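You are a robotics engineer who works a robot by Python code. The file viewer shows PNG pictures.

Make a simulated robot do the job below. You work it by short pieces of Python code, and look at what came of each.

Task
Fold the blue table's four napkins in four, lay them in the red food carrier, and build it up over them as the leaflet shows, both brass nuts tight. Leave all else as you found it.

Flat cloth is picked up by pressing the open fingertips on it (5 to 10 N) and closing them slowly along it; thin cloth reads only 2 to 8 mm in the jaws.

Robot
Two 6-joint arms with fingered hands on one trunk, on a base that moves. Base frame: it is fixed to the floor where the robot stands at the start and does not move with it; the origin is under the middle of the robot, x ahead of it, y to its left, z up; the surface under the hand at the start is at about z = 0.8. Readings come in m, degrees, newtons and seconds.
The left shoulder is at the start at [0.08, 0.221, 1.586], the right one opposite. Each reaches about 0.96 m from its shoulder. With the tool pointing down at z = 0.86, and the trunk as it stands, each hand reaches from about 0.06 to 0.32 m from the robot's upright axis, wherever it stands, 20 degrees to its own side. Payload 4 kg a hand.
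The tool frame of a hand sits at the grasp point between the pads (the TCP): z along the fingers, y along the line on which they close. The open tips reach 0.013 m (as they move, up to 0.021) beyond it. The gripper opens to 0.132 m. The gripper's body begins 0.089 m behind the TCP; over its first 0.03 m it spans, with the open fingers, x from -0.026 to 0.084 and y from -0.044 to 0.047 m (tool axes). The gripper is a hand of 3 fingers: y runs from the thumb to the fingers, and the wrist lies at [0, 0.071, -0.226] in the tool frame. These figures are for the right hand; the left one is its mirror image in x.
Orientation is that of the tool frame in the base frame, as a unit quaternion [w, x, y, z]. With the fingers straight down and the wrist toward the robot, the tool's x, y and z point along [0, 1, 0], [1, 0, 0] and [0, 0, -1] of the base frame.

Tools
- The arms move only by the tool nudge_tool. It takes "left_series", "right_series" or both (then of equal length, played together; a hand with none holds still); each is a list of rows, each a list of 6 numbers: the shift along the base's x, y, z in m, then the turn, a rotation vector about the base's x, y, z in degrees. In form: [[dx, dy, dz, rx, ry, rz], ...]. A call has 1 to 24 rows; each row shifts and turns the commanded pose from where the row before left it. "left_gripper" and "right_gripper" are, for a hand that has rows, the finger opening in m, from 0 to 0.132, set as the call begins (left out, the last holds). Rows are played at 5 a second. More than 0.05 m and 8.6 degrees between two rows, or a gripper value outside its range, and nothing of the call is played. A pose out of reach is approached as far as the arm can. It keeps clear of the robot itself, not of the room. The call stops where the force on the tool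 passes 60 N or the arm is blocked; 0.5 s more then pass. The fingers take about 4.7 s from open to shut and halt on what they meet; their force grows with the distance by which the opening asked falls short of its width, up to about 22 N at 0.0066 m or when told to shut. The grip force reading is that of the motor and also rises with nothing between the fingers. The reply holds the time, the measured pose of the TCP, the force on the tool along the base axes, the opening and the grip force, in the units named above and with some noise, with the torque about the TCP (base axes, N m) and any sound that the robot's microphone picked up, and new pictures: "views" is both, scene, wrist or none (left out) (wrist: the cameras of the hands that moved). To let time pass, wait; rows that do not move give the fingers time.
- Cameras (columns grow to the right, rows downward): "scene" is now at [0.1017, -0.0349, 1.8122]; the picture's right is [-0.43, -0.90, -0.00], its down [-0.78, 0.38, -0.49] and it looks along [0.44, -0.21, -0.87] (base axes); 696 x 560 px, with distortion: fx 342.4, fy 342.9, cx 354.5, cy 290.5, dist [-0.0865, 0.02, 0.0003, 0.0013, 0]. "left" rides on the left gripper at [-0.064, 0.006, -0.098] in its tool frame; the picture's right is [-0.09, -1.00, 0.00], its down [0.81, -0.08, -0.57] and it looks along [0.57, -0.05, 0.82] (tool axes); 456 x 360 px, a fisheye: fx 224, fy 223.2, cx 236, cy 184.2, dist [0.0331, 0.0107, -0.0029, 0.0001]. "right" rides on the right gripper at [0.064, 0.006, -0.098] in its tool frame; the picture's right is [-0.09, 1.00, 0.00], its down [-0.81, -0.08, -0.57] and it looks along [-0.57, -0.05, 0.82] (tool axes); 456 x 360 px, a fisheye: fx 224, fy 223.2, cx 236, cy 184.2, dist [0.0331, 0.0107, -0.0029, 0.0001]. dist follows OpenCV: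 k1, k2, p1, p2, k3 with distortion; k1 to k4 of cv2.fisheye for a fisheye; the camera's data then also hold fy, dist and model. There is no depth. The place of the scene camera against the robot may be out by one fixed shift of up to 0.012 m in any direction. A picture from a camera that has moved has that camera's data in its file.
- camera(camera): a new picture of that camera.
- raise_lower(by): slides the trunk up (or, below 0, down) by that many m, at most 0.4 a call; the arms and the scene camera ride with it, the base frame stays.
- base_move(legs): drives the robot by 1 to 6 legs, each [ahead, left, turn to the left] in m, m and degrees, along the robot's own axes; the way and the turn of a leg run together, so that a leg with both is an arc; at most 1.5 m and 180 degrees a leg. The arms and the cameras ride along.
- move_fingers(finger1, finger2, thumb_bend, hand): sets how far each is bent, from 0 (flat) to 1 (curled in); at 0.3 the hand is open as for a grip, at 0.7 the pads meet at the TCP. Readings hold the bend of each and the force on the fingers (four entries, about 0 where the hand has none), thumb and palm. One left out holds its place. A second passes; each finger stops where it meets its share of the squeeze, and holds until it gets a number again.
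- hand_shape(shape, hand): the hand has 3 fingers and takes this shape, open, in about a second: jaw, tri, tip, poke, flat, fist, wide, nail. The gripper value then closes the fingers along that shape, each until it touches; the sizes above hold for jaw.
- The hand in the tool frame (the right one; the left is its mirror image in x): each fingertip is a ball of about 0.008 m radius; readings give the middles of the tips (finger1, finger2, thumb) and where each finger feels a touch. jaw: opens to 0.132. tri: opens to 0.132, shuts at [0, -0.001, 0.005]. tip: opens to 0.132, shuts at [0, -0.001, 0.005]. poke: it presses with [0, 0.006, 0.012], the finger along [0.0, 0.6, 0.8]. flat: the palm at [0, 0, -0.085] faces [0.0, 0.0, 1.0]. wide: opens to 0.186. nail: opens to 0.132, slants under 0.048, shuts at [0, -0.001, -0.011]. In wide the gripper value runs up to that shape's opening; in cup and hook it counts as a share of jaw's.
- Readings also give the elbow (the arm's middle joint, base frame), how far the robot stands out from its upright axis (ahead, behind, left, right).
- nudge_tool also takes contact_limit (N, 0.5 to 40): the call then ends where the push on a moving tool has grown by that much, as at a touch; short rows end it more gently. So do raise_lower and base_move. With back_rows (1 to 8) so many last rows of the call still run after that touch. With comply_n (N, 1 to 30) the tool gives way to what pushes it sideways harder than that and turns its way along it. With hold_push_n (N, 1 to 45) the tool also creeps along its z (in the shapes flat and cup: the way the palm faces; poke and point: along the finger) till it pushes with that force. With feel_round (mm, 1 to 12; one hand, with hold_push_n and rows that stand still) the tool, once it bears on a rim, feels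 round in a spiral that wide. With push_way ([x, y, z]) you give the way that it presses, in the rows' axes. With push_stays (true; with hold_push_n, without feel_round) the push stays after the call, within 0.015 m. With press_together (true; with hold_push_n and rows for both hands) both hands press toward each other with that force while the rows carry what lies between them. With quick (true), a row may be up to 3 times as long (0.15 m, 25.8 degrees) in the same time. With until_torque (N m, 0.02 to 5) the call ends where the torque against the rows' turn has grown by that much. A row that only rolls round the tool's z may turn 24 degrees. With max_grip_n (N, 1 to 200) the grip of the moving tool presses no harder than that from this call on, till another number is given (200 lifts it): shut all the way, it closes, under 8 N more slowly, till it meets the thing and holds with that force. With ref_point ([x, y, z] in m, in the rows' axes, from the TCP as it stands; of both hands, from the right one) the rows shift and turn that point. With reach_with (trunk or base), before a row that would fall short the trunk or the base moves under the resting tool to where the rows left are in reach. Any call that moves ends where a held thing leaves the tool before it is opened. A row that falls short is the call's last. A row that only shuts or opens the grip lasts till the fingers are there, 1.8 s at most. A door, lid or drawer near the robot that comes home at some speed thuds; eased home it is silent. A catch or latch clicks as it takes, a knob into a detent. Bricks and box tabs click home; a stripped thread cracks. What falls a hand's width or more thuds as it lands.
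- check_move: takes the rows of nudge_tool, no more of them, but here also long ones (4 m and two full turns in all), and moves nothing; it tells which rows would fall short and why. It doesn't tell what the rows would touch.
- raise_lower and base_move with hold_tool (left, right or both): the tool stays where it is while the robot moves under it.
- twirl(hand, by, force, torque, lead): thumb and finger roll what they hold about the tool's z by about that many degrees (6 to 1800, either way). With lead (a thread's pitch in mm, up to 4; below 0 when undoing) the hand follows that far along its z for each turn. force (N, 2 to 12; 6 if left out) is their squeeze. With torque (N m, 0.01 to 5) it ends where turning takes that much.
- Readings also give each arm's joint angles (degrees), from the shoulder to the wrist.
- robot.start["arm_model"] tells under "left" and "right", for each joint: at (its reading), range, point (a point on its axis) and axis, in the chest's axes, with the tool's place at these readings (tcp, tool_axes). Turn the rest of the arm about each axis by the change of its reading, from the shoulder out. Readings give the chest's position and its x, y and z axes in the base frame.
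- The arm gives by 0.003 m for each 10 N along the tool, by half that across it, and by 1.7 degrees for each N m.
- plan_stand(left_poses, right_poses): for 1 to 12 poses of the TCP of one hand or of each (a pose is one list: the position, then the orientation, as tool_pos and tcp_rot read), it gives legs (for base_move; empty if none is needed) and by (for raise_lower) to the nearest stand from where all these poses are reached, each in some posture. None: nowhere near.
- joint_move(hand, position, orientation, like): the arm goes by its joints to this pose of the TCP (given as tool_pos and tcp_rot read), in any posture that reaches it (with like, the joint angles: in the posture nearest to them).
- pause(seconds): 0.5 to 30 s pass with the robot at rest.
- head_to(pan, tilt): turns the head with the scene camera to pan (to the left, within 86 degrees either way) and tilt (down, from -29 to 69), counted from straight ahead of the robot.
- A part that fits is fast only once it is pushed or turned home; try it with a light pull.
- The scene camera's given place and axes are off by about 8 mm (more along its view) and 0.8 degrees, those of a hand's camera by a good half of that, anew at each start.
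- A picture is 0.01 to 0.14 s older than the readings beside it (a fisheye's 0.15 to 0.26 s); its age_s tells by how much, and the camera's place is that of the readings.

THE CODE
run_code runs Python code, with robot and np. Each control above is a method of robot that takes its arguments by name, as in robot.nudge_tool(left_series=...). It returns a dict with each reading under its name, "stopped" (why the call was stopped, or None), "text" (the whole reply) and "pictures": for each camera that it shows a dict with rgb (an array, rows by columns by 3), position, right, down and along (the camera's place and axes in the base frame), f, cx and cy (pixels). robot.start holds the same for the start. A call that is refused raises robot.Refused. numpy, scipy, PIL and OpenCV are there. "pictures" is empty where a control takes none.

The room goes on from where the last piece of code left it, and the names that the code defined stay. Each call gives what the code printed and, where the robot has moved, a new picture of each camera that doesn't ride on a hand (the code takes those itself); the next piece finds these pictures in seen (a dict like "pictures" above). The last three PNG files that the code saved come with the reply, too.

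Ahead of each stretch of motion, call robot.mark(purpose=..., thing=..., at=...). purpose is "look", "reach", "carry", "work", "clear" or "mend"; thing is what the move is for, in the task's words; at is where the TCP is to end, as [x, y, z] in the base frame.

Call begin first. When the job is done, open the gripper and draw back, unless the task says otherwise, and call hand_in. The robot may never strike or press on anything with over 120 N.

Request:
begin()

```text
The code runs in /workdir/runs/start0.
time_s: 0.0
left_tool_pos: [0.4142, -0.0427, 0.9273]
left_tcp_rot: [0.0, 0.707, 0.707, 0.0]
left_ft_force: [0.0, 0.0, 0.0]
left_moment: [0.0, 0.0, 0.0]
left_width: 0.132
left_grip_force: 0.0
left_shape: jaw
left_bend: [0.3, 0.3, 0.3]
left_finger forces: [0.1, 0.0, 0.0, 0.0, 0.0, 0.0]
left_fingertips: [[-0.013, 0.0741, 0.0056], [0.0116, 0.0734, 0.005], [-0.0001, -0.0745, 0.0042]]
left_joint angles: [-33.1, 17.4, 0.0, 64.5, 22.8, -115.1, 36.6]
left_elbow: [0.204, 0.14, 1.239]
right_tool_pos: [0.4199, -0.48, 0.9263]
right_tcp_rot: [-0.001, 0.707, 0.707, -0.001]
right_ft_force: [0.0, 0.0, 0.0]
right_moment: [0.0, 0.0, 0.0]
right_width: 0.132
right_grip_force: 0.1
right_shape: jaw
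right_bend: [0.3, 0.3, 0.3]
right_finger forces: [0.1, 0.0, 0.0, 0.1, 0.0, 0.0]
right_fingertips: [[0.0118, 0.0741, 0.0049], [-0.0125, 0.0742, 0.0047], [-0.0001, -0.0739, 0.004]]
right_joint angles: [32.3, 17.9, 0.0, 63.6, -22.3, -115.1, -35.6]
right_elbow: [0.208, -0.302, 1.241]
trunk travel left (down, up): [-0.838, 0.002]
robot x, y, heading: [0.0002, -0.002, -0.1]
stands out: [0.56, 0.29, 0.32, 0.54]
chest position: [0.002, -0.0012, 1.5859]
chest axes: [[1.0, 0.0, -0.0013], [0.0, 1.0, 0.0008], [0.0013, -0.0008, 1.0]]
head pan, tilt: [-25.8, 60.5]
at 0 s; pictures: scene
```

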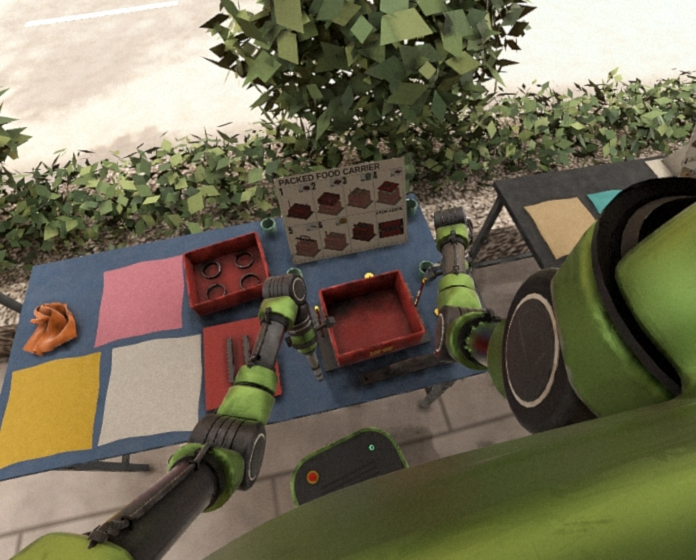

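```python
from PIL import Image
import cv2, json
print(robot.start.keys())
for k,v in robot.start.items():
    if k not in ('pictures','text'): print(k, v)
p=robot.start['pictures']['scene']
print({k:(v if k!='rgb' else v.shape) for k,v in p.items()})
def crop(p,box,s,name):
    im=Image.fromarray(p['rgb'] if isinstance(p,dict) else p).crop(box)
    im=im.resize((int(im.width*s),int(im.height*s)),Image.LANCZOS); im.save(name)
crop(p,(260,140,430,280),6,'a.png')
crop(p,(170,190,480,430),4,'b.png')
L=robot.camera(camera='left'); R=robot.camera(camera='right')
print(L['text'])
Image.fromarray(np.hstack([L['pictures']['left']['rgb'],R['pictures']['right']['rgb']])).resize((1824,720),Image.LANCZOS).save('c.png')
```

```text
dict_keys(['stopped', 'text', 'time_s', 'left_tool_pos', 'left_tcp_rot', 'left_ft_force', 'left_moment', 'left_width', 'left_grip_force', 'left_shape', 'left_bend', 'left_finger forces', 'left_fingertips', 'left_joint angles', 'left_elbow', 'right_tool_pos', 'right_tcp_rot', 'right_ft_force', 'right_moment', 'right_width', 'right_grip_force', 'right_shape', 'right_bend', 'right_finger forces', 'right_fingertips', 'right_joint angles', 'right_elbow', 'trunk travel left (down, up)', 'robot x, y, heading', 'stands out', 'chest position', 'chest axes', 'head pan, tilt', 'pictures', 'arm_model'])
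stopped None
time_s 0.0
left_tool_pos [0.4142, -0.0427, 0.9273]
left_tcp_rot [0.0, 0.707, 0.707, 0.0]
left_ft_force [0.0, 0.0, 0.0]
left_moment [0.0, 0.0, 0.0]
left_width 0.132
left_grip_force 0.0
left_shape jaw
left_bend [0.3, 0.3, 0.3]
left_finger forces [0.1, 0.0, 0.0, 0.0, 0.0, 0.0]
left_fingertips [[-0.013, 0.0741, 0.0056], [0.0116, 0.0734, 0.005], [-0.0001, -0.0745, 0.0042]]
left_joint angles [-33.1, 17.4, 0.0, 64.5, 22.8, -115.1, 36.6]
left_elbow [0.204, 0.14, 1.239]
right_tool_pos [0.4199, -0.48, 0.9263]
right_tcp_rot [-0.001, 0.707, 0.707, -0.001]
right_ft_force [0.0, 0.0, 0.0]
right_moment [0.0, 0.0, 0.0]
right_width 0.132
right_grip_force 0.1
right_shape jaw
right_bend [0.3, 0.3, 0.3]
right_finger forces [0.1, 0.0, 0.0, 0.1, 0.0, 0.0]
right_fingertips [[0.0118, 0.0741, 0.0049], [-0.0125, 0.0742, 0.0047], [-0.0001, -0.0739, 0.004]]
right_joint angles [32.3, 17.9, 0.0, 63.6, -22.3, -115.1, -35.6]
right_elbow [0.208, -0.302, 1.241]
trunk travel left (down, up) [-0.838, 0.002]
robot x, y, heading [0.0002, -0.002, -0.1]
stands out [0.56, 0.29, 0.32, 0.54]
chest position [0.002, -0.0012, 1.5859]
chest axes [[1.0, 0.0, -0.0013], [0.0, 1.0, 0.0008], [0.0013, -0.0008, 1.0]]
head pan, tilt [-25.8, 60.5]
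arm_model {'left': {'at': [-33.06, 17.36, 0.0, 64.55, 22.81, -115.1, 36.61], 'range': [[-107.0, 107.0], [-66.0, 124.0], [0.0, 0.0], [2.0, 147.0], [-164.0, 164.0], [-115.0, 115.0], [-172.0, 172.0]], 'point': [[0.0779, 0.2221, 0.1035], [0.078, 0.222, -0.0001], [0.1063, 0.2036, -0.1074], [0.2026, 0.141, -0.3465], [0.289, 0.0848, -0.3993], [0.482, -0.0409, -0.4317], [0.4371, -0.041, -0.4854]], 'axis': [[-0.0013, 0.0008, 1.0], [-0.5455, -0.8381, 0.0], [0.0, 0.0, 0.0], [-0.5455, -0.8381, 0.0], [-0.83, 0.5401, 0.1393], [-0.4576, -0.8021, 0.3838], [0.641, 0.0016, 0.7676]], 'slides': [False, False, False, False, False, False, False], 'tcp': [0.4118, -0.0413, -0.6575], 'tool_axes': [[-0.0002, 1.0, -0.0019], [1.0, 0.0002, 0.0024], [0.0024, -0.0019, -1.0]]}, 'right': {'at': [32.27, 17.92, 0.0, 63.61, -22.26, -115.14, -35.65], 'range': [[-107.0, 107.0], [-66.0, 124.0], [0.0, 0.0], [2.0, 147.0], [-164.0, 164.0], [-115.0, 115.0], [-172.0, 172.0]], 'point': [[0.0779, -0.2195, 0.1038], [0.078, -0.2196, 0.0002], [0.1074, -0.2382, -0.1068], [0.2065, -0.3008, -0.3447], [0.2934, -0.3556, -0.3982], [0.488, -0.4784, -0.4321], [0.443, -0.4785, -0.4858]], 'axis': [[0.0013, -0.0008, -1.0], [-0.5339, -0.8456, 0.0], [0.0, 0.0, 0.0], [-0.5339, -0.8456, 0.0], [0.8365, -0.5281, -0.1459], [-0.4474, -0.8121, 0.3747], [-0.6417, -0.0003, -0.7669]], 'slides': [False, False, False, False, False, False, False], 'tcp': [0.4176, -0.4786, -0.6578], 'tool_axes': [[0.0005, 1.0, -0.0009], [1.0, -0.0005, 0.0014], [0.0014, -0.0009, -1.0]]}}
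{'position': array([ 0.1017, -0.0349,  1.8122]), 'right': array([-4.349e-01, -9.005e-01, -1.000e-04]), 'down': array([-0.7846,  0.3791, -0.4906]), 'along': array([ 0.4418, -0.2132, -0.8714]), 'f': 342.4, 'cx': 354.5, 'cy': 290.5, 'fy': 342.9, 'dist': array([-0.0865,  0.02  ,  0.0003,  0.0013,  0.    ]), 'model': 'radial', 'age_s': 0.044, 'rgb': (560, 696, 3)}
taken
at 0 s; pictures: a.png, b.png, c.png
```

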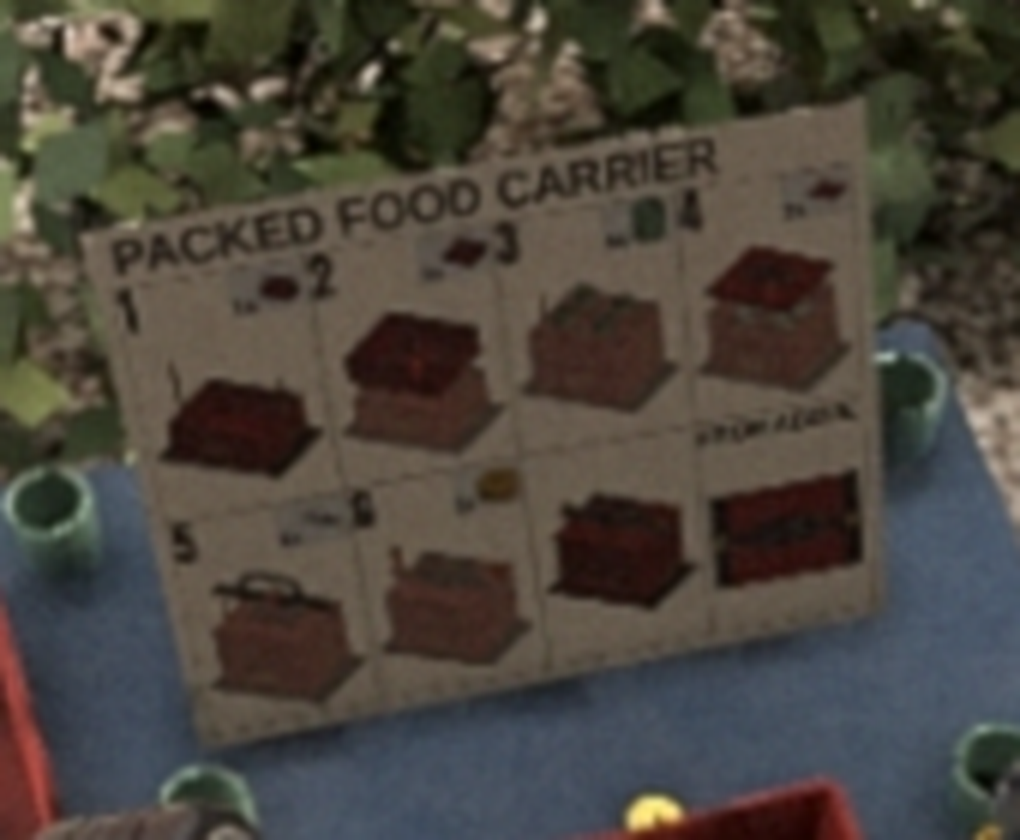

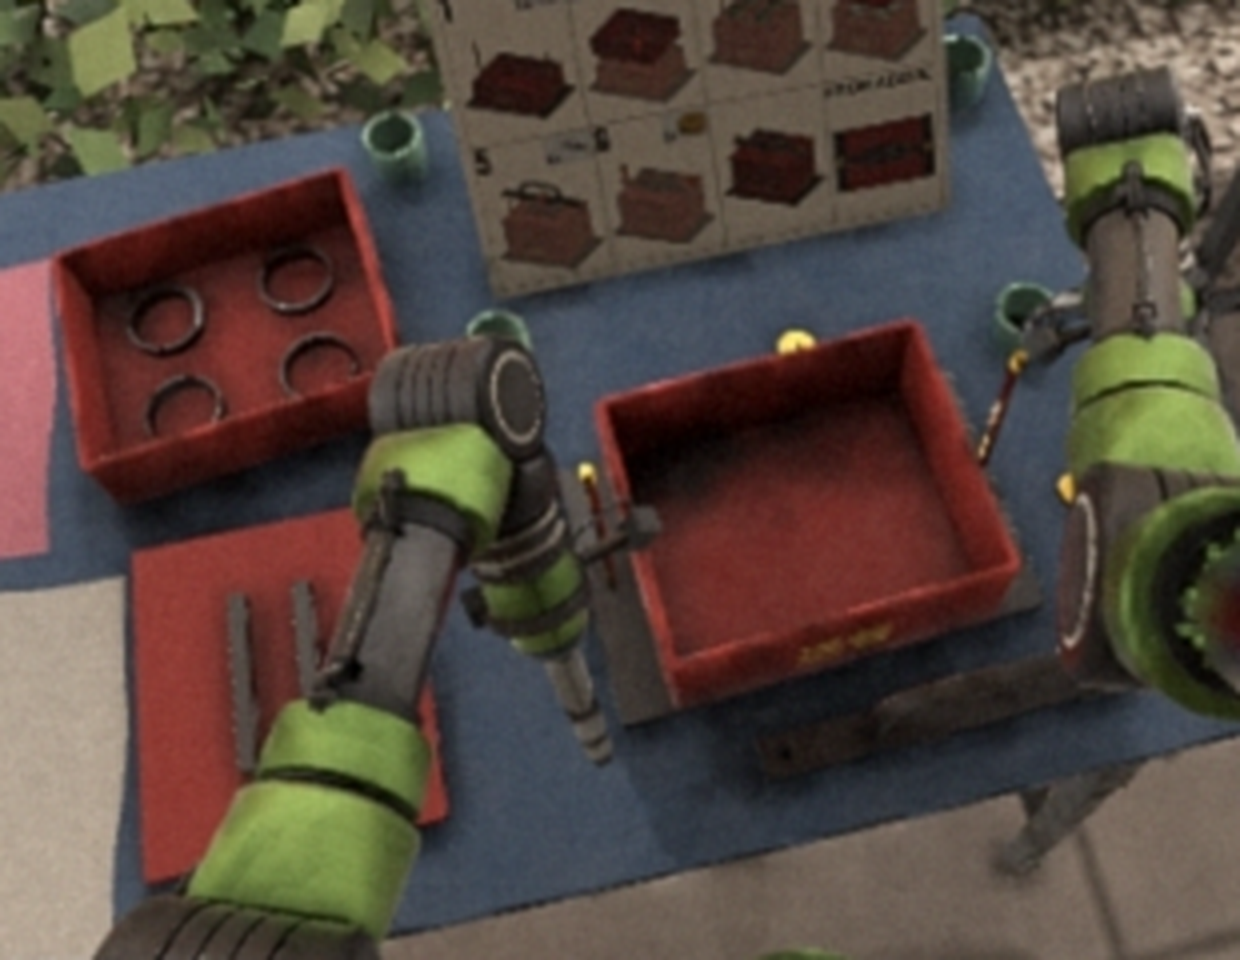

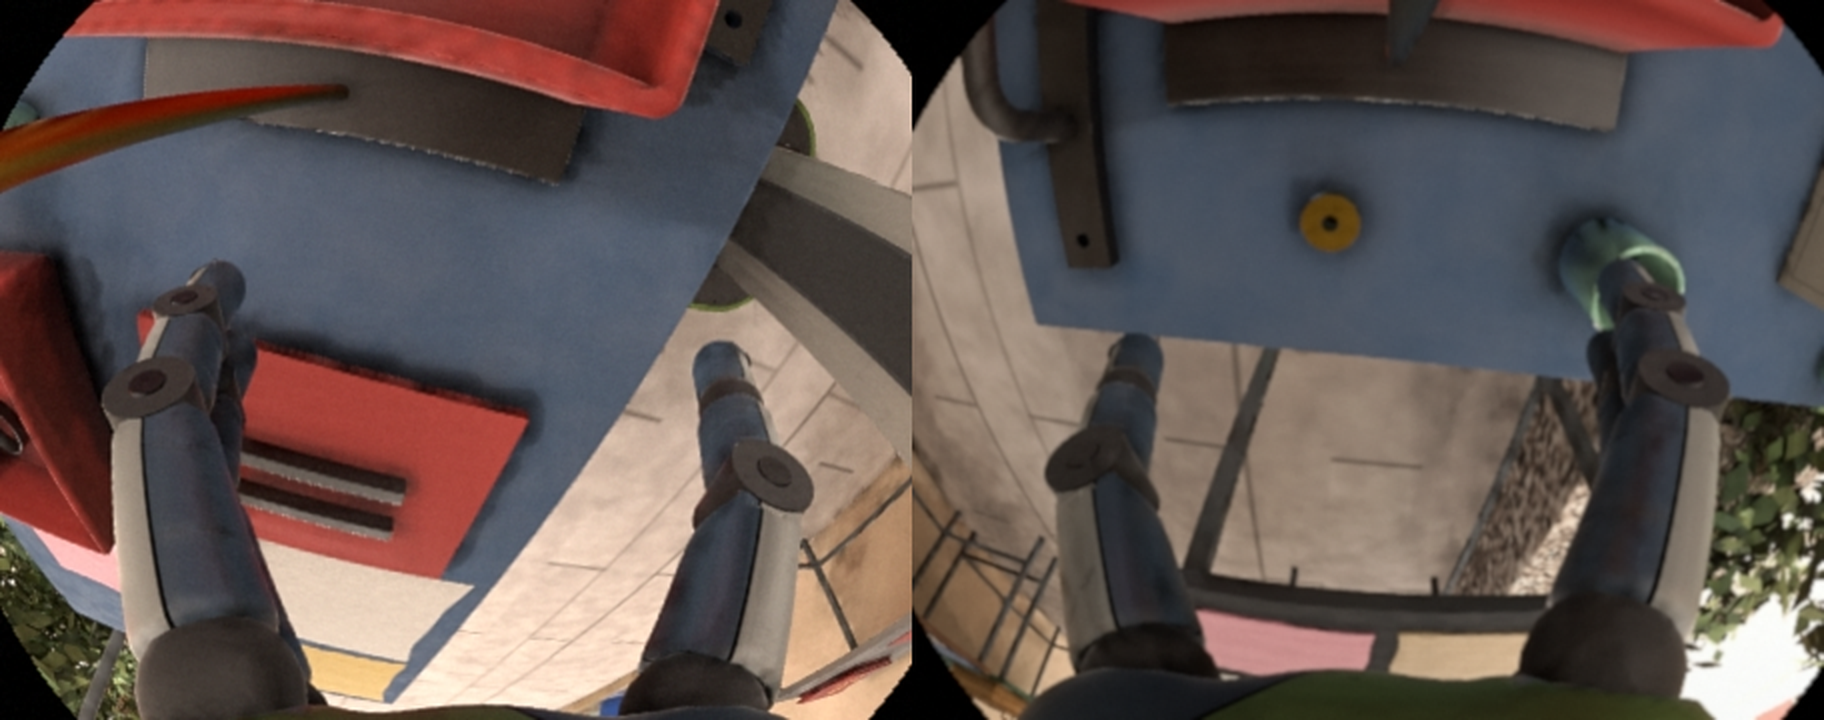

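```python
from scipy.spatial.transform import Rotation as Rot
import time
def grab(cam,n=1):
    ps=[robot.camera(camera=cam)['pictures'][cam] for i in range(n)]
    p=dict(ps[-1]); p['rgb']=np.clip(np.mean([q['rgb'].astype(float) for q in ps],0),0,255).round().astype(np.uint8)
    return p
def Kof(p): return np.array([[p['f'],0,p['cx']],[0,p.get('fy',p['f']),p['cy']],[0,0,1.]])
def Rof(p): return np.array([p['right'],p['down'],p['along']],float)
def proj(p,P):
    P=np.asarray(P,float).reshape(-1,3)
    c=(P-p['position'])@Rof(p).T
    d=np.asarray(p['dist'],float)
    if p['model']=='radial':
        x=c[:,0]/c[:,2]; y=c[:,1]/c[:,2]; r2=x*x+y*y
        k=1+d[0]*r2+d[1]*r2**2+d[4]*r2**3
        xd=x*k+2*d[2]*x*y+d[3]*(r2+2*x*x); yd=y*k+d[2]*(r2+2*y*y)+2*d[3]*x*y
        bad=(c[:,2]<=0.01)|(r2>4)
    else:
        r=np.hypot(c[:,0],c[:,1])+1e-12; th=np.arctan2(r,c[:,2])
        td=th*(1+d[0]*th**2+d[1]*th**4+d[2]*th**6+d[3]*th**8)
        xd=td*c[:,0]/r; yd=td*c[:,1]/r; bad=th>1.5
    uv=np.stack([p['f']*xd+p['cx'],p.get('fy',p['f'])*yd+p['cy']],1)
    uv[bad]=-1e4
    return uv
def ray(p,uv):
    uv=np.asarray(uv,float).reshape(-1,1,2)
    if p['model']=='radial':
        n=cv2.undistortPointsIter(uv,Kof(p),np.asarray(p['dist'],float),None,None,(cv2.TERM_CRITERIA_COUNT|cv2.TERM_CRITERIA_EPS,50,1e-9)).reshape(-1,2)
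        d=np.c_[n,np.ones(len(n))]
    else:
        k=np.asarray(p['dist'],float)
        x=(uv[:,0,0]-p['cx'])/p['f']; y=(uv[:,0,1]-p['cy'])/p['fy']; td=np.hypot(x,y)+1e-12; th=td.copy()
        for i in range(20): th=td/(1+k[0]*th**2+k[1]*th**4+k[2]*th**6+k[3]*th**8)
        d=np.c_[np.sin(th)*x/td,np.sin(th)*y/td,np.cos(th)]
    d=d@Rof(p); return d/np.linalg.norm(d,axis=1)[:,None]
def onz(p,uv,z):
    d=ray(p,uv); t=(z-p['position'][2])/d[:,2]
    return p['position']+d*t[:,None]
def tri(obs):
    A=np.zeros((3,3)); b=np.zeros(3); rs=[]
    for p,uv in obs:
        d=ray(p,uv)[0]; M=np.eye(3)-np.outer(d,d); A+=M; b+=M@p['position']; rs.append((M,p['position']))
    X=np.linalg.solve(A,b)
    return X,[round(float(np.linalg.norm(M@(X-o))),4) for M,o in rs]
def ortho(p,z,xr,yr,res=0.001,name=None,grid=0.05,gain=1.0):
    # up = +x, right = -y
    xs=np.arange(xr[1],xr[0],-res); ys=np.arange(yr[1],yr[0],-res)
    X,Y=np.meshgrid(xs,ys,indexing='ij')
    uv=proj(p,np.c_[X.ravel(),Y.ravel(),np.full(X.size,z)]).astype(np.float32)
    im=cv2.remap(p['rgb'],uv[:,0].reshape(X.shape),uv[:,1].reshape(X.shape),cv2.INTER_CUBIC)
    if gain!=1: im=np.clip(255*(im/255.)**(1/gain),0,255).astype(np.uint8)
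    raw=im.copy()
    if name:
        if grid:
            ov=im.copy()
            for x in np.arange(np.ceil(xr[0]/grid)*grid,xr[1],grid):
                r=int(round((xr[1]-x)/res)); cv2.line(ov,(0,r),(im.shape[1],r),(255,255,255),1)
            for y in np.arange(np.ceil(yr[0]/grid)*grid,yr[1],grid):
                c=int(round((yr[1]-y)/res)); cv2.line(ov,(c,0),(c,im.shape[0]),(255,255,255),1)
            im=cv2.addWeighted(im,0.75,ov,0.25,0)
            for x in np.arange(np.ceil(xr[0]/grid)*grid,xr[1],grid):
                r=int(round((xr[1]-x)/res)); cv2.putText(im,'%.2f'%x,(2,r-2),0,0.4,(255,255,0),1)
            for y in np.arange(np.ceil(yr[0]/grid)*grid,yr[1],grid):
                c=int(round((yr[1]-y)/res)); cv2.putText(im,'%.2f'%y,(c+2,12),0,0.4,(0,255,255),1)
        Image.fromarray(im).save(name)
    return raw
def crop(p,box,s,name,gain=1.0):
    a=p['rgb'] if isinstance(p,dict) else p
    if gain!=1: a=np.clip(255*(a/255.)**(1/gain),0,255).astype(np.uint8)
    im=Image.fromarray(a).crop(box)
    im=im.resize((int(im.width*s),int(im.height*s)),Image.BICUBIC); im.save(name)
S0=grab('scene',12); L0=grab('left',6); R0=grab('right',6)
ortho(S0,0.8,(0.15,0.95),(-0.65,0.95),0.001,'a.png')
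crop(S0,(265,150,420,270),8,'b.png',1.6)
crop(S0,(0,230,230,490),4,'c.png',1.2)
print(robot.camera(camera='scene').keys())
```

```text
dict_keys(['stopped', 'text', 'taken', 'pictures'])
at 0 s; pictures: a.png, b.png, c.png
```

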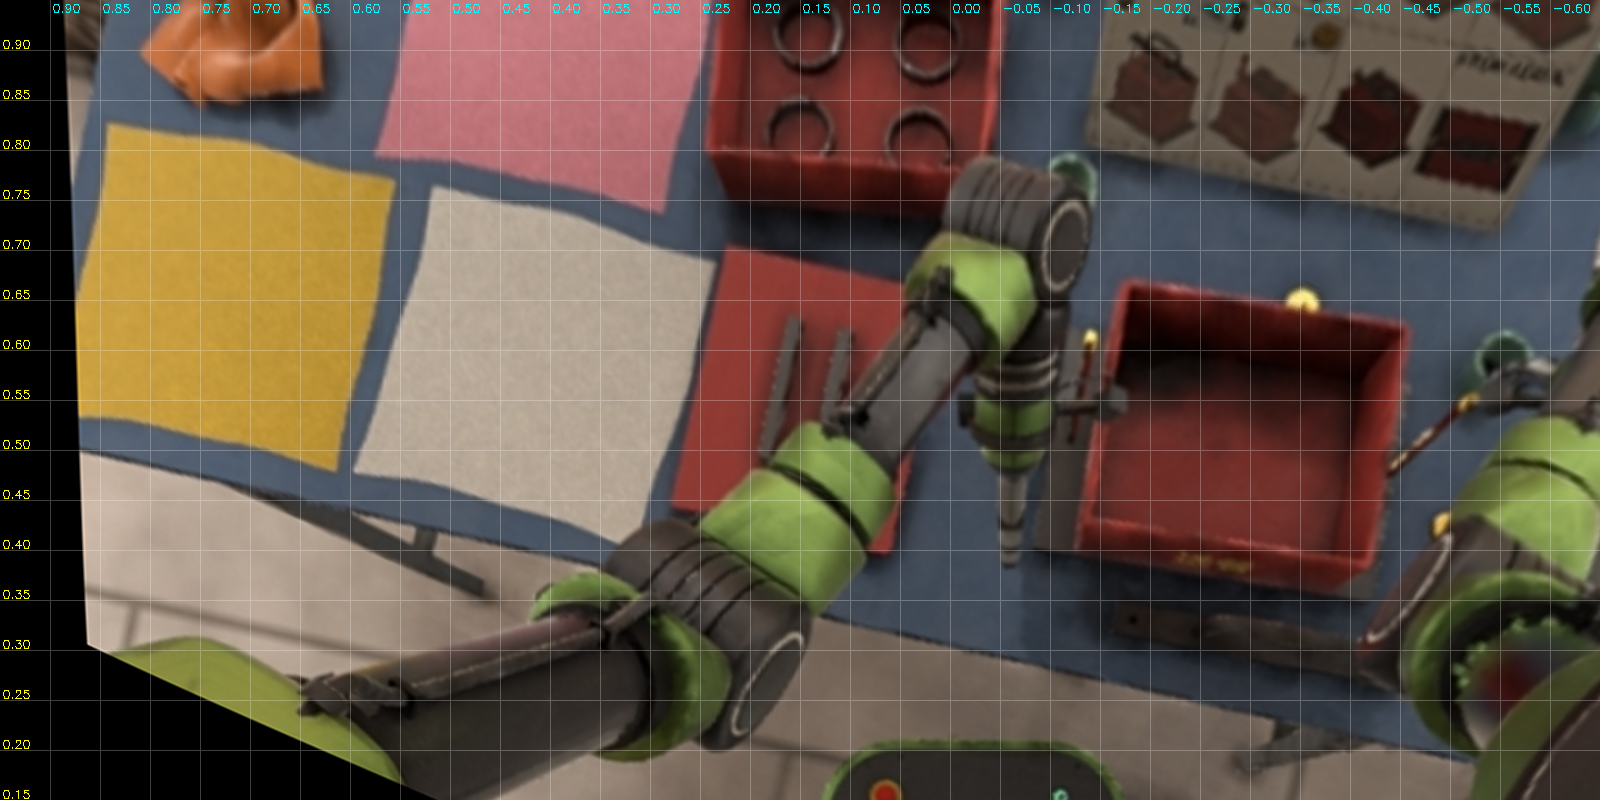

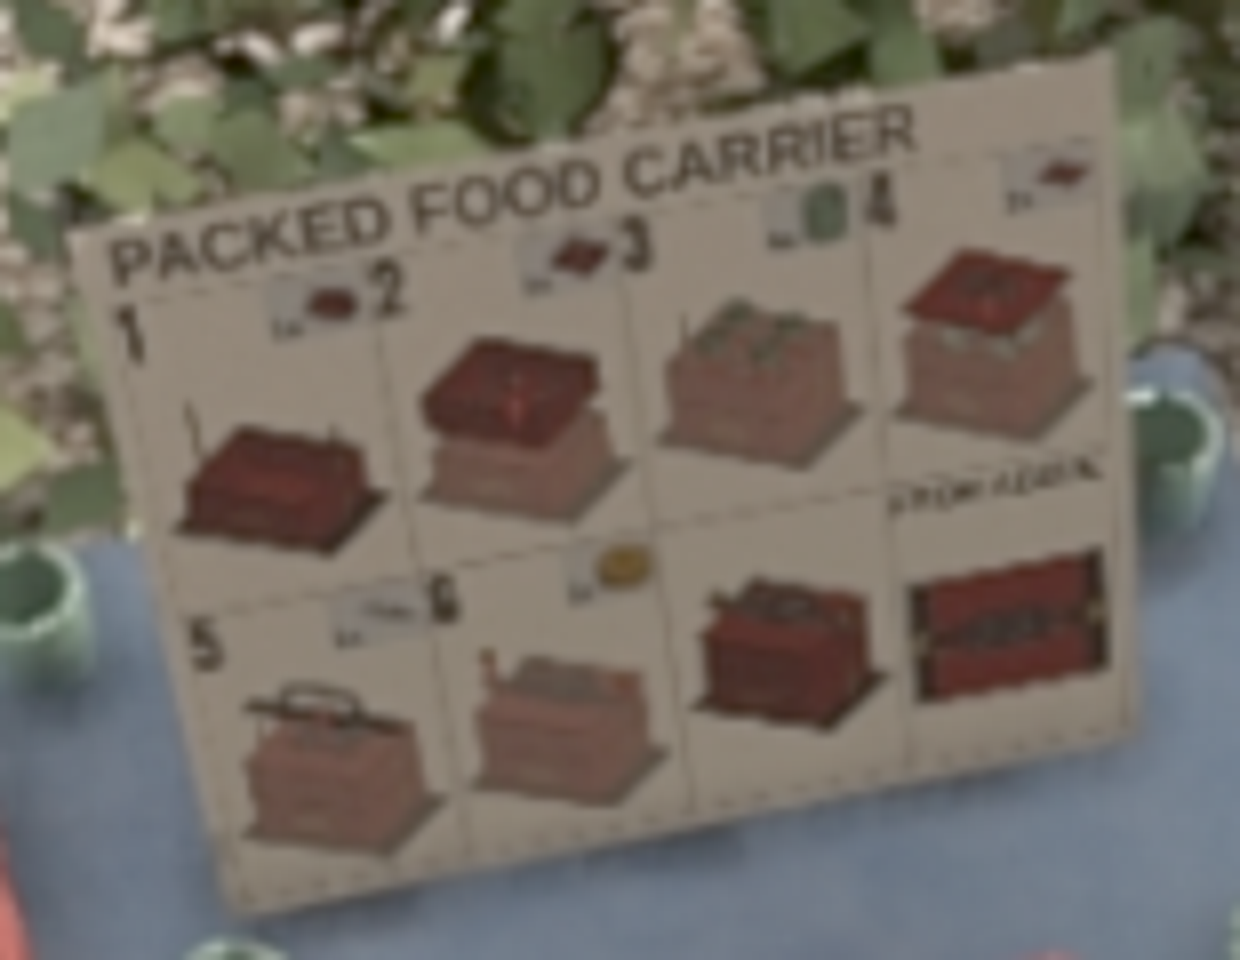

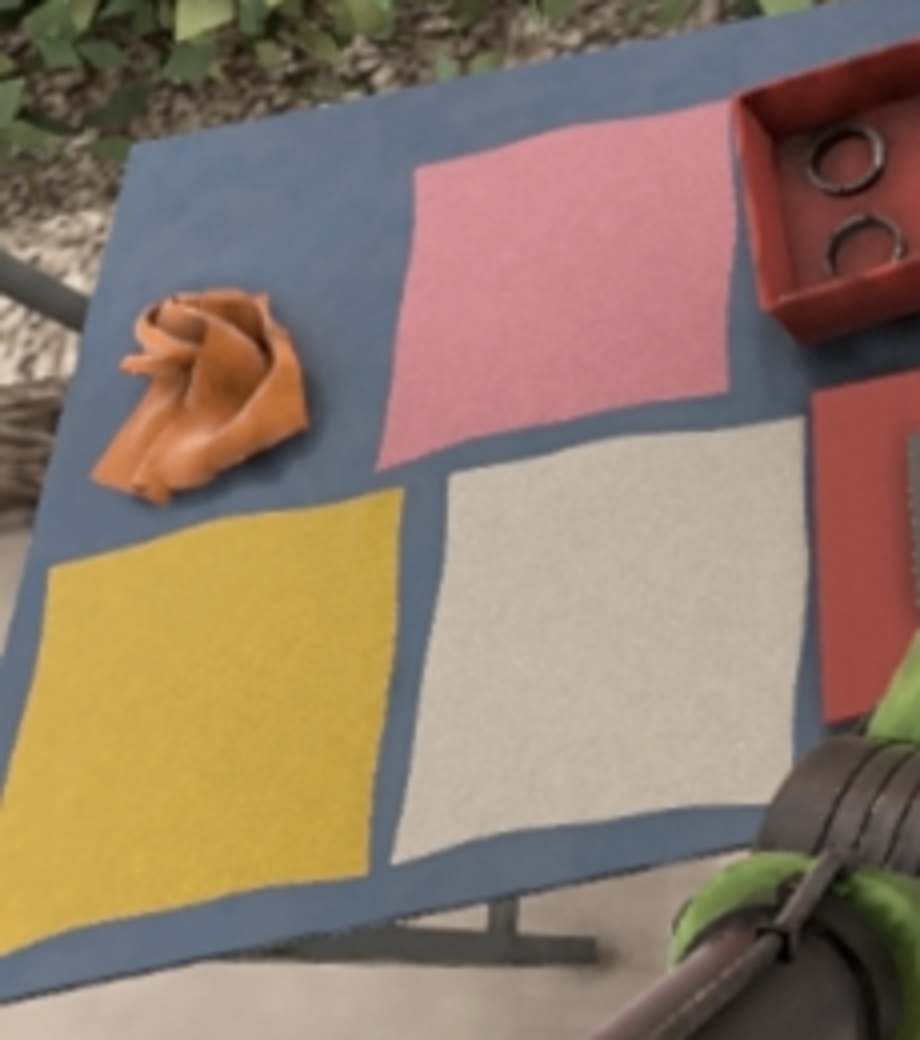

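```python
print('plate corner',tri([(L0,(280,91.5)),(S0,(326.2,371.7))]))
print('lid corner',tri([(L0,(265,207.5)),(S0,(281.7,395))]))
print('nut',tri([(R0,(209,111)),(S0,(438,311.7))]))
print('box corner',tri([(L0,(336,55)),(S0,(337.5,356))]))
AM=robot.start['arm_model']
def rotm(a,t):
    a=np.asarray(a,float); a=a/np.linalg.norm(a); K=np.array([[0,-a[2],a[1]],[a[2],0,-a[0]],[-a[1],a[0],0]])
    return np.eye(3)+np.sin(t)*K+(1-np.cos(t))*K@K
JI=[0,1,3,4,5,6]
def fk(h,q,full=False):
    m=AM[h]; Rm=np.eye(3); t=np.zeros(3); pts=[]; axs=[]
    for i in JI:
        a=np.array(m['axis'][i]); p=np.array(m['point'][i])
        pts.append(Rm@p+t); axs.append(Rm@a)
        Ri=rotm(a,np.radians(q[i]-m['at'][i]))
        t=Rm@(p-Ri@p)+t; Rm=Rm@Ri
    P=Rm@np.array(m['tcp'])+t; O=Rm@np.array(m['tool_axes']).T
    return (P,O,np.array(pts),np.array(axs)) if full else (P,O)
def ik(h,P,O,q0,it=60):
    q=np.array(q0,float); rg=np.array(AM[h]['range'])
    for k in range(it):
        p,o,pts,axs=fk(h,q,True)
        e=np.r_[P-p,0.3*Rot.from_matrix(O@o.T).as_rotvec()]
        if np.linalg.norm(e)<2e-4: break
        J=np.vstack([np.cross(axs,p-pts).T,0.3*axs.T])
        dq=J.T@np.linalg.solve(J@J.T+1e-4*np.eye(6),e)
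        s=np.abs(dq).max(); 
        if s>0.3: dq*=0.3/s
        q[JI]+=np.degrees(dq); q=np.clip(q,rg[:,0],rg[:,1])
    return q,np.linalg.norm(e)
O0=np.array([[0,1,0],[1,0,0],[0,0,-1.]]).T
def Odown(yaw): return rotm([0,0,1],np.radians(yaw))@O0
def ikall(h,P,O):
    out=[]
    for j5 in (-120,-40,40,120):
      for j6 in (-70,70):
        for j7 in (-120,0,120):
            q,e=ik(h,P,O,[0,0,0,70,j5,j6,j7],40)
            if e<1e-3 and not any(np.abs(q-o).max()<3 for o in out): out.append(q)
    return out
t=time.time()
for dz in (-0.78,-0.6,-0.5,-0.4):
  for yaw in (0,-45,-90,-135,180,90):
    s=''
    for x in (0.3,0.45,0.6,0.7,0.8):
        o=ikall('left',np.array([x,0.15,dz]),Odown(yaw))
        s+=' | %.2f '%x+(' '.join(str(np.round(q[JI]).astype(int).tolist()) for q in o[:1]) if o else '-')
    print(dz,yaw,s)
print(time.time()-t)
```

```text
plate corner (array([ 0.3835472 , -0.07911555,  0.8590217 ]), [0.0023, 0.0023])
lid corner (array([0.37654574, 0.05520287, 0.83981246]), [0.0048, 0.0048])
nut (array([ 0.40156656, -0.46181258,  0.8696834 ]), [0.0017, 0.0017])
box corner (array([ 0.38365127, -0.1150454 ,  0.94400557]), [0.0059, 0.0059])
-0.78 0  | 0.30 [-14, -5, 70, 9, -104, 13] | 0.45 [-9, 25, 29, 6, -94, 7] | 0.60 - | 0.70 - | 0.80 -
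-0.78 -45  | 0.30 [-24, -5, 71, -14, -103, -19] | 0.45 [-16, 22, 35, -18, -93, -24] | 0.60 - | 0.70 - | 0.80 -
-0.78 -90  | 0.30 [-33, -10, 75, -33, -90, -50] | 0.45 [-21, 12, 50, -37, -81, -56] | 0.60 - | 0.70 - | 0.80 -
-0.78 -135  | 0.30 [-35, -18, 82, -45, -64, -79] | 0.45 [-21, 2, 63, -45, -55, -91] | 0.60 - | 0.70 - | 0.80 -
-0.78 180  | 0.30 [-25, -24, 85, -35, -29, -129] | 0.45 [-13, -4, 69, -19, -27, -153] | 0.60 [-9, 29, 22, -27, -13, -147] | 0.70 - | 0.80 -
-0.78 90  | 0.30 [0, -16, 80, 43, -70, 73] | 0.45 [0, 7, 57, 43, -70, 72] | 0.60 - | 0.70 - | 0.80 -
-0.6 0  | 0.30 - | 0.45 - | 0.60 - | 0.70 - | 0.80 -
-0.6 -45  | 0.30 - | 0.45 - | 0.60 [-12, 37, 43, -22, -114, -36] | 0.70 - | 0.80 -
-0.6 -90  | 0.30 [-33, -18, 113, -37, -115, -67] | 0.45 [-21, 2, 94, -39, -108, -78] | 0.60 [-15, 26, 60, -39, -97, -76] | 0.70 - | 0.80 -
-0.6 -135  | 0.30 [-35, -26, 119, -39, -86, -99] | 0.45 [-21, -6, 103, -37, -80, -113] | 0.60 [-14, 17, 75, -35, -73, -116] | 0.70 [-12, 37, 43, -38, -62, -110] | 0.80 -
-0.6 180  | 0.30 [-25, -33, 123, -20, -54, -148] | 0.45 [-13, -11, 108, -10, -58, -164] | 0.60 [-9, 12, 82, -7, -54, -169] | 0.70 [-7, 30, 56, -7, -46, -170] | 0.80 -
-0.6 90  | 0.30 [0, -25, 118, 40, -92, 92] | 0.45 [0, -2, 98, 40, -95, 94] | 0.60 [0, 23, 66, 40, -89, 89] | 0.70 - | 0.80 -
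-0.5 0  | 0.30 - | 0.45 - | 0.60 - | 0.70 - | 0.80 -
-0.5 -45  | 0.30 - | 0.45 - | 0.60 - | 0.70 - | 0.80 -
-0.5 -90  | 0.30 - | 0.45 - | 0.60 [-15, 26, 78, -41, -110, -87] | 0.70 [-13, 46, 43, -39, -98, -80] | 0.80 -
-0.5 -135  | 0.30 [-35, -25, 135, -40, -99, -110] | 0.45 [-21, -3, 117, -36, -94, -123] | 0.60 [-14, 18, 90, -34, -86, -125] | 0.70 [-12, 34, 65, -34, -77, -122] | 0.80 -
-0.5 180  | 0.30 [-25, -33, 139, -17, -70, -154] | 0.45 [-13, -9, 122, -9, -75, -167] | 0.60 [-9, 13, 97, -6, -71, -171] | 0.70 [-7, 29, 74, -5, -63, -172] | 0.80 [-6, 52, 32, -6, -44, -171]
-0.5 90  | 0.30 [0, -23, 134, 42, -106, 104] | 0.45 [0, 1, 113, 42, -108, 106] | 0.60 [0, 23, 82, 41, -102, 100] | 0.70 [0, 42, 51, 40, -92, 92] | 0.80 -
-0.4 0  | 0.30 - | 0.45 - | 0.60 - | 0.70 - | 0.80 -
-0.4 -45  | 0.30 - | 0.45 - | 0.60 - | 0.70 - | 0.80 -
-0.4 -90  | 0.30 - | 0.45 - | 0.60 - | 0.70 [-13, 47, 59, -42, -110, -91] | 0.80 -
-0.4 -135  | 0.30 - | 0.45 [-21, 4, 128, -38, -108, -134] | 0.60 [-14, 23, 100, -34, -99, -133] | 0.70 [-12, 37, 77, -33, -89, -130] | 0.80 [-10, 58, 36, -34, -72, -121]
-0.4 180  | 0.30 - | 0.45 [-13, -1, 133, -9, -93, -170] | 0.60 - | 0.70 - | 0.80 -
-0.4 90  | 0.30 - | 0.45 - | 0.60 [0, 28, 93, 44, -113, 111] | 0.70 [0, 43, 65, 41, -104, 102] | 0.80 -
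21.40075659751892
at 0 s; pictures: none, as the robot has not moved
```

```python
robot.mark(purpose='look',thing='napkins on the blue table',at=[0.4142,-0.0427,0.9273])
r=robot.head_to(pan=25,tilt=55)
S1=grab('scene',8)
crop(S1,(0,0,696,560),2,'a.png')
ortho(S1,0.85,(0.15,1.25),(-0.65,1.05),0.001,'b.png')
print(r['text'])
```

```text
time_s: 1.6
left_tool_pos: [0.4144, -0.0426, 0.9274]
left_tcp_rot: [-0.001, 0.707, 0.707, -0.001]
left_ft_force: [0.3, -0.3, -0.1]
left_moment: [0.06, 0.05, -0.01]
left_width: 0.132
left_grip_force: 0.1
left_shape: jaw
left_bend: [0.3, 0.3, 0.3]
left_finger forces: [0.1, 0.0, 0.0, 0.0, 0.2, 0.0]
left_fingertips: [[-0.013, 0.0741, 0.0056], [0.0116, 0.0734, 0.005], [-0.0001, -0.0745, 0.0042]]
left_joint angles: [-33.0, 17.4, 0.0, 64.5, 22.8, -115.2, 36.6]
left_elbow: [0.205, 0.14, 1.239]
right_tool_pos: [0.42, -0.4803, 0.9265]
right_tcp_rot: [-0.001, 0.707, 0.707, 0.0]
right_ft_force: [0.0, -0.2, -0.3]
right_moment: [0.03, 0.01, -0.01]
right_width: 0.132
right_grip_force: 0.1
right_shape: jaw
right_bend: [0.3, 0.3, 0.3]
right_finger forces: [0.0, 0.0, 0.1, 0.0, 0.0, 0.0]
right_fingertips: [[0.0118, 0.0741, 0.0049], [-0.0125, 0.0742, 0.0047], [-0.0001, -0.0739, 0.004]]
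right_joint angles: [32.3, 18.0, 0.0, 63.5, -22.3, -115.2, -35.7]
right_elbow: [0.208, -0.302, 1.241]
trunk travel left (down, up): [-0.838, 0.002]
robot x, y, heading: [0.0002, -0.002, -0.1]
stands out: [0.56, 0.29, 0.32, 0.54]
chest position: [0.002, -0.0012, 1.5859]
chest axes: [[1.0, 0.0, -0.0013], [0.0, 1.0, 0.0008], [0.0013, -0.0008, 1.0]]
head pan, tilt: [24.9, 54.9]
at 2 s; pictures: scene, a.png, b.png
```

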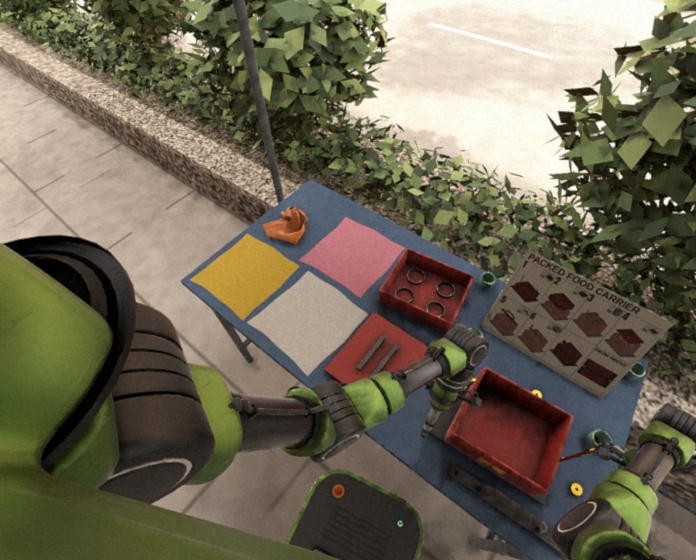

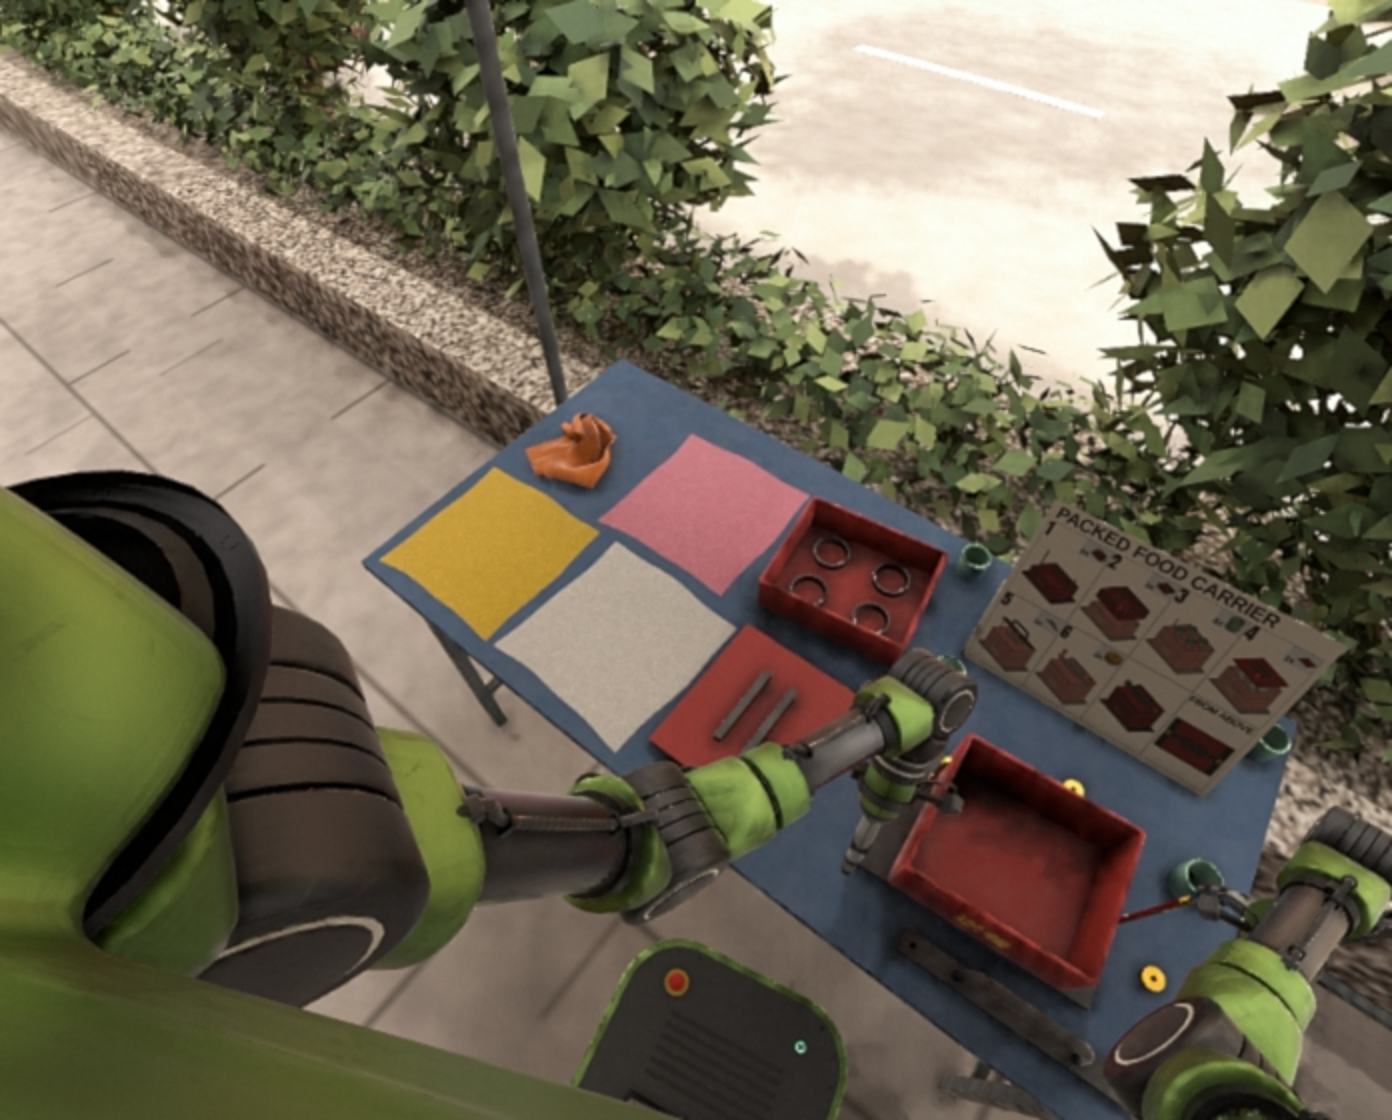

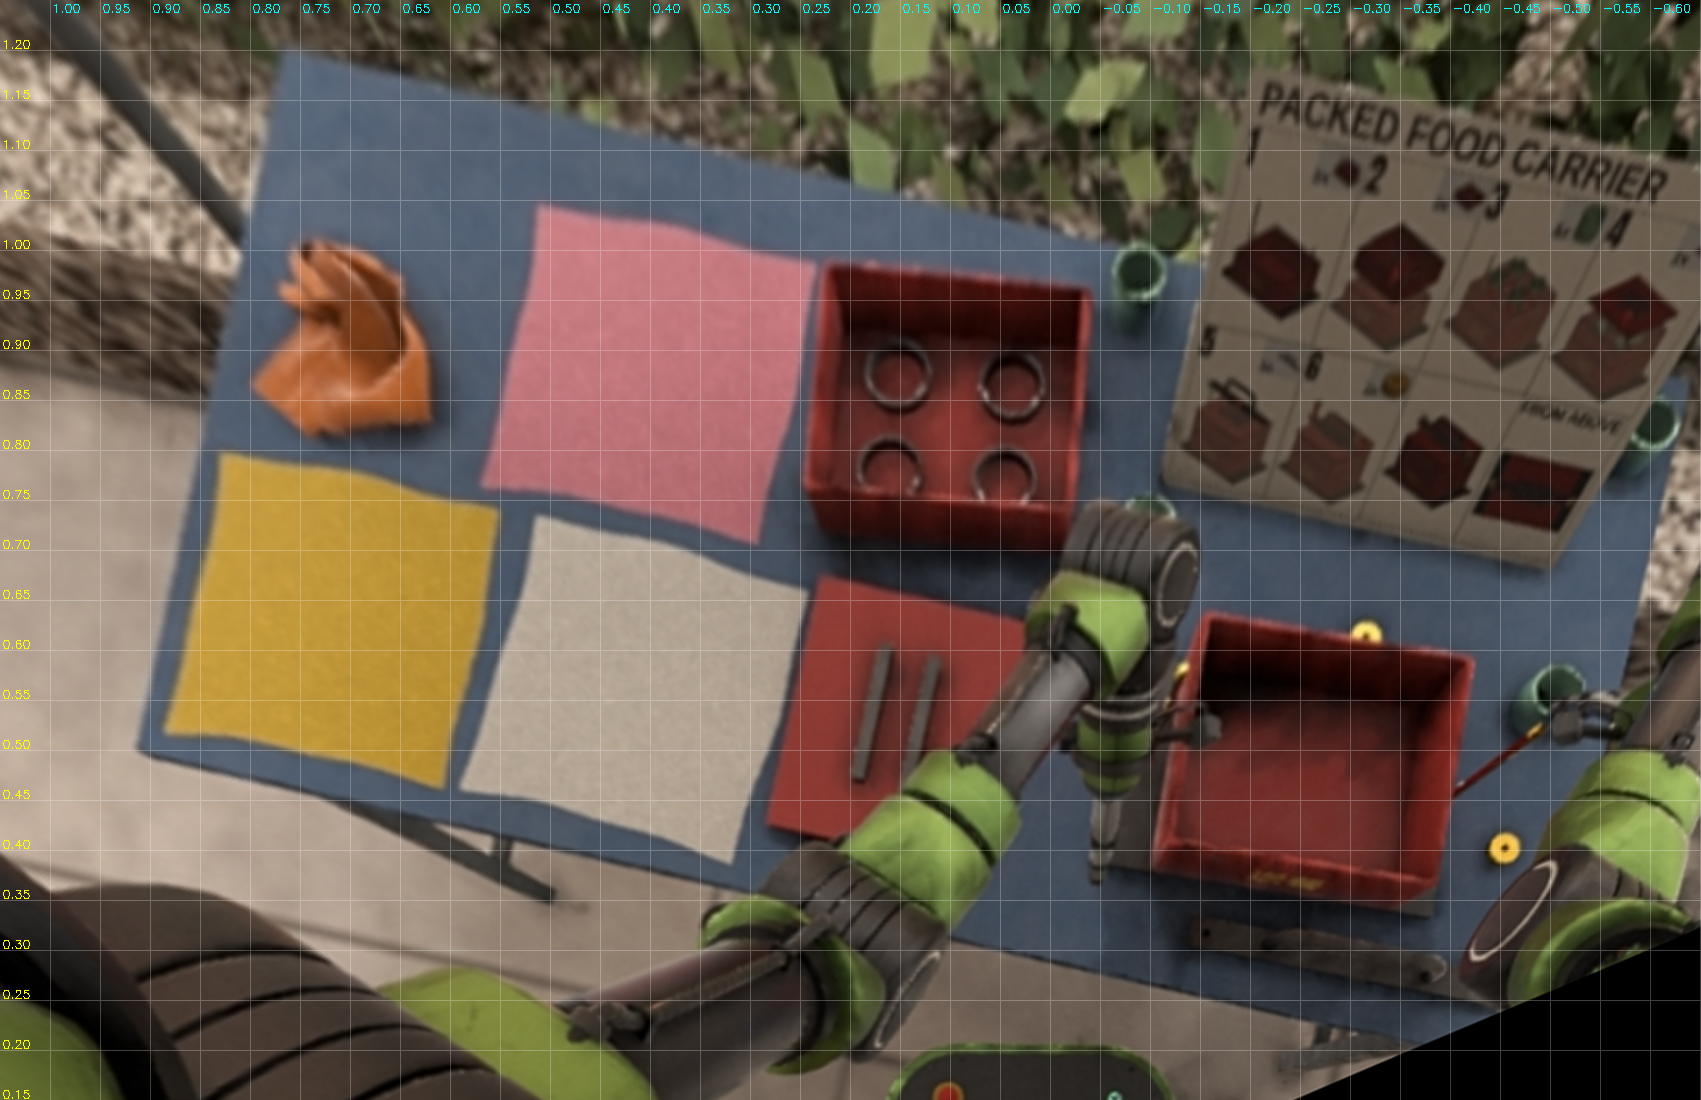

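```python
import os
print(os.cpu_count())
# table edge
E=onz(S1,[(181.5,282),(311.5,180)],0.85); print(E)
print('nut',tri([(R0,(209,111)),(S1,(576.7,489))]))
crop(S1,(470,240,680,410),6,'a.png',1.5)
crop(S1,(255,195,320,255),14,'b.png',1.0)
crop(S1,(420,350,640,560),5,'c.png',1.3)
```

```text
2
[[0.4963146  0.90448726 0.85      ]
 [1.19675193 0.75645128 0.85      ]]
nut (array([ 0.40124881, -0.4615548 ,  0.8476775 ]), [0.005, 0.005])
at 2 s; pictures: a.png, b.png, c.png
```

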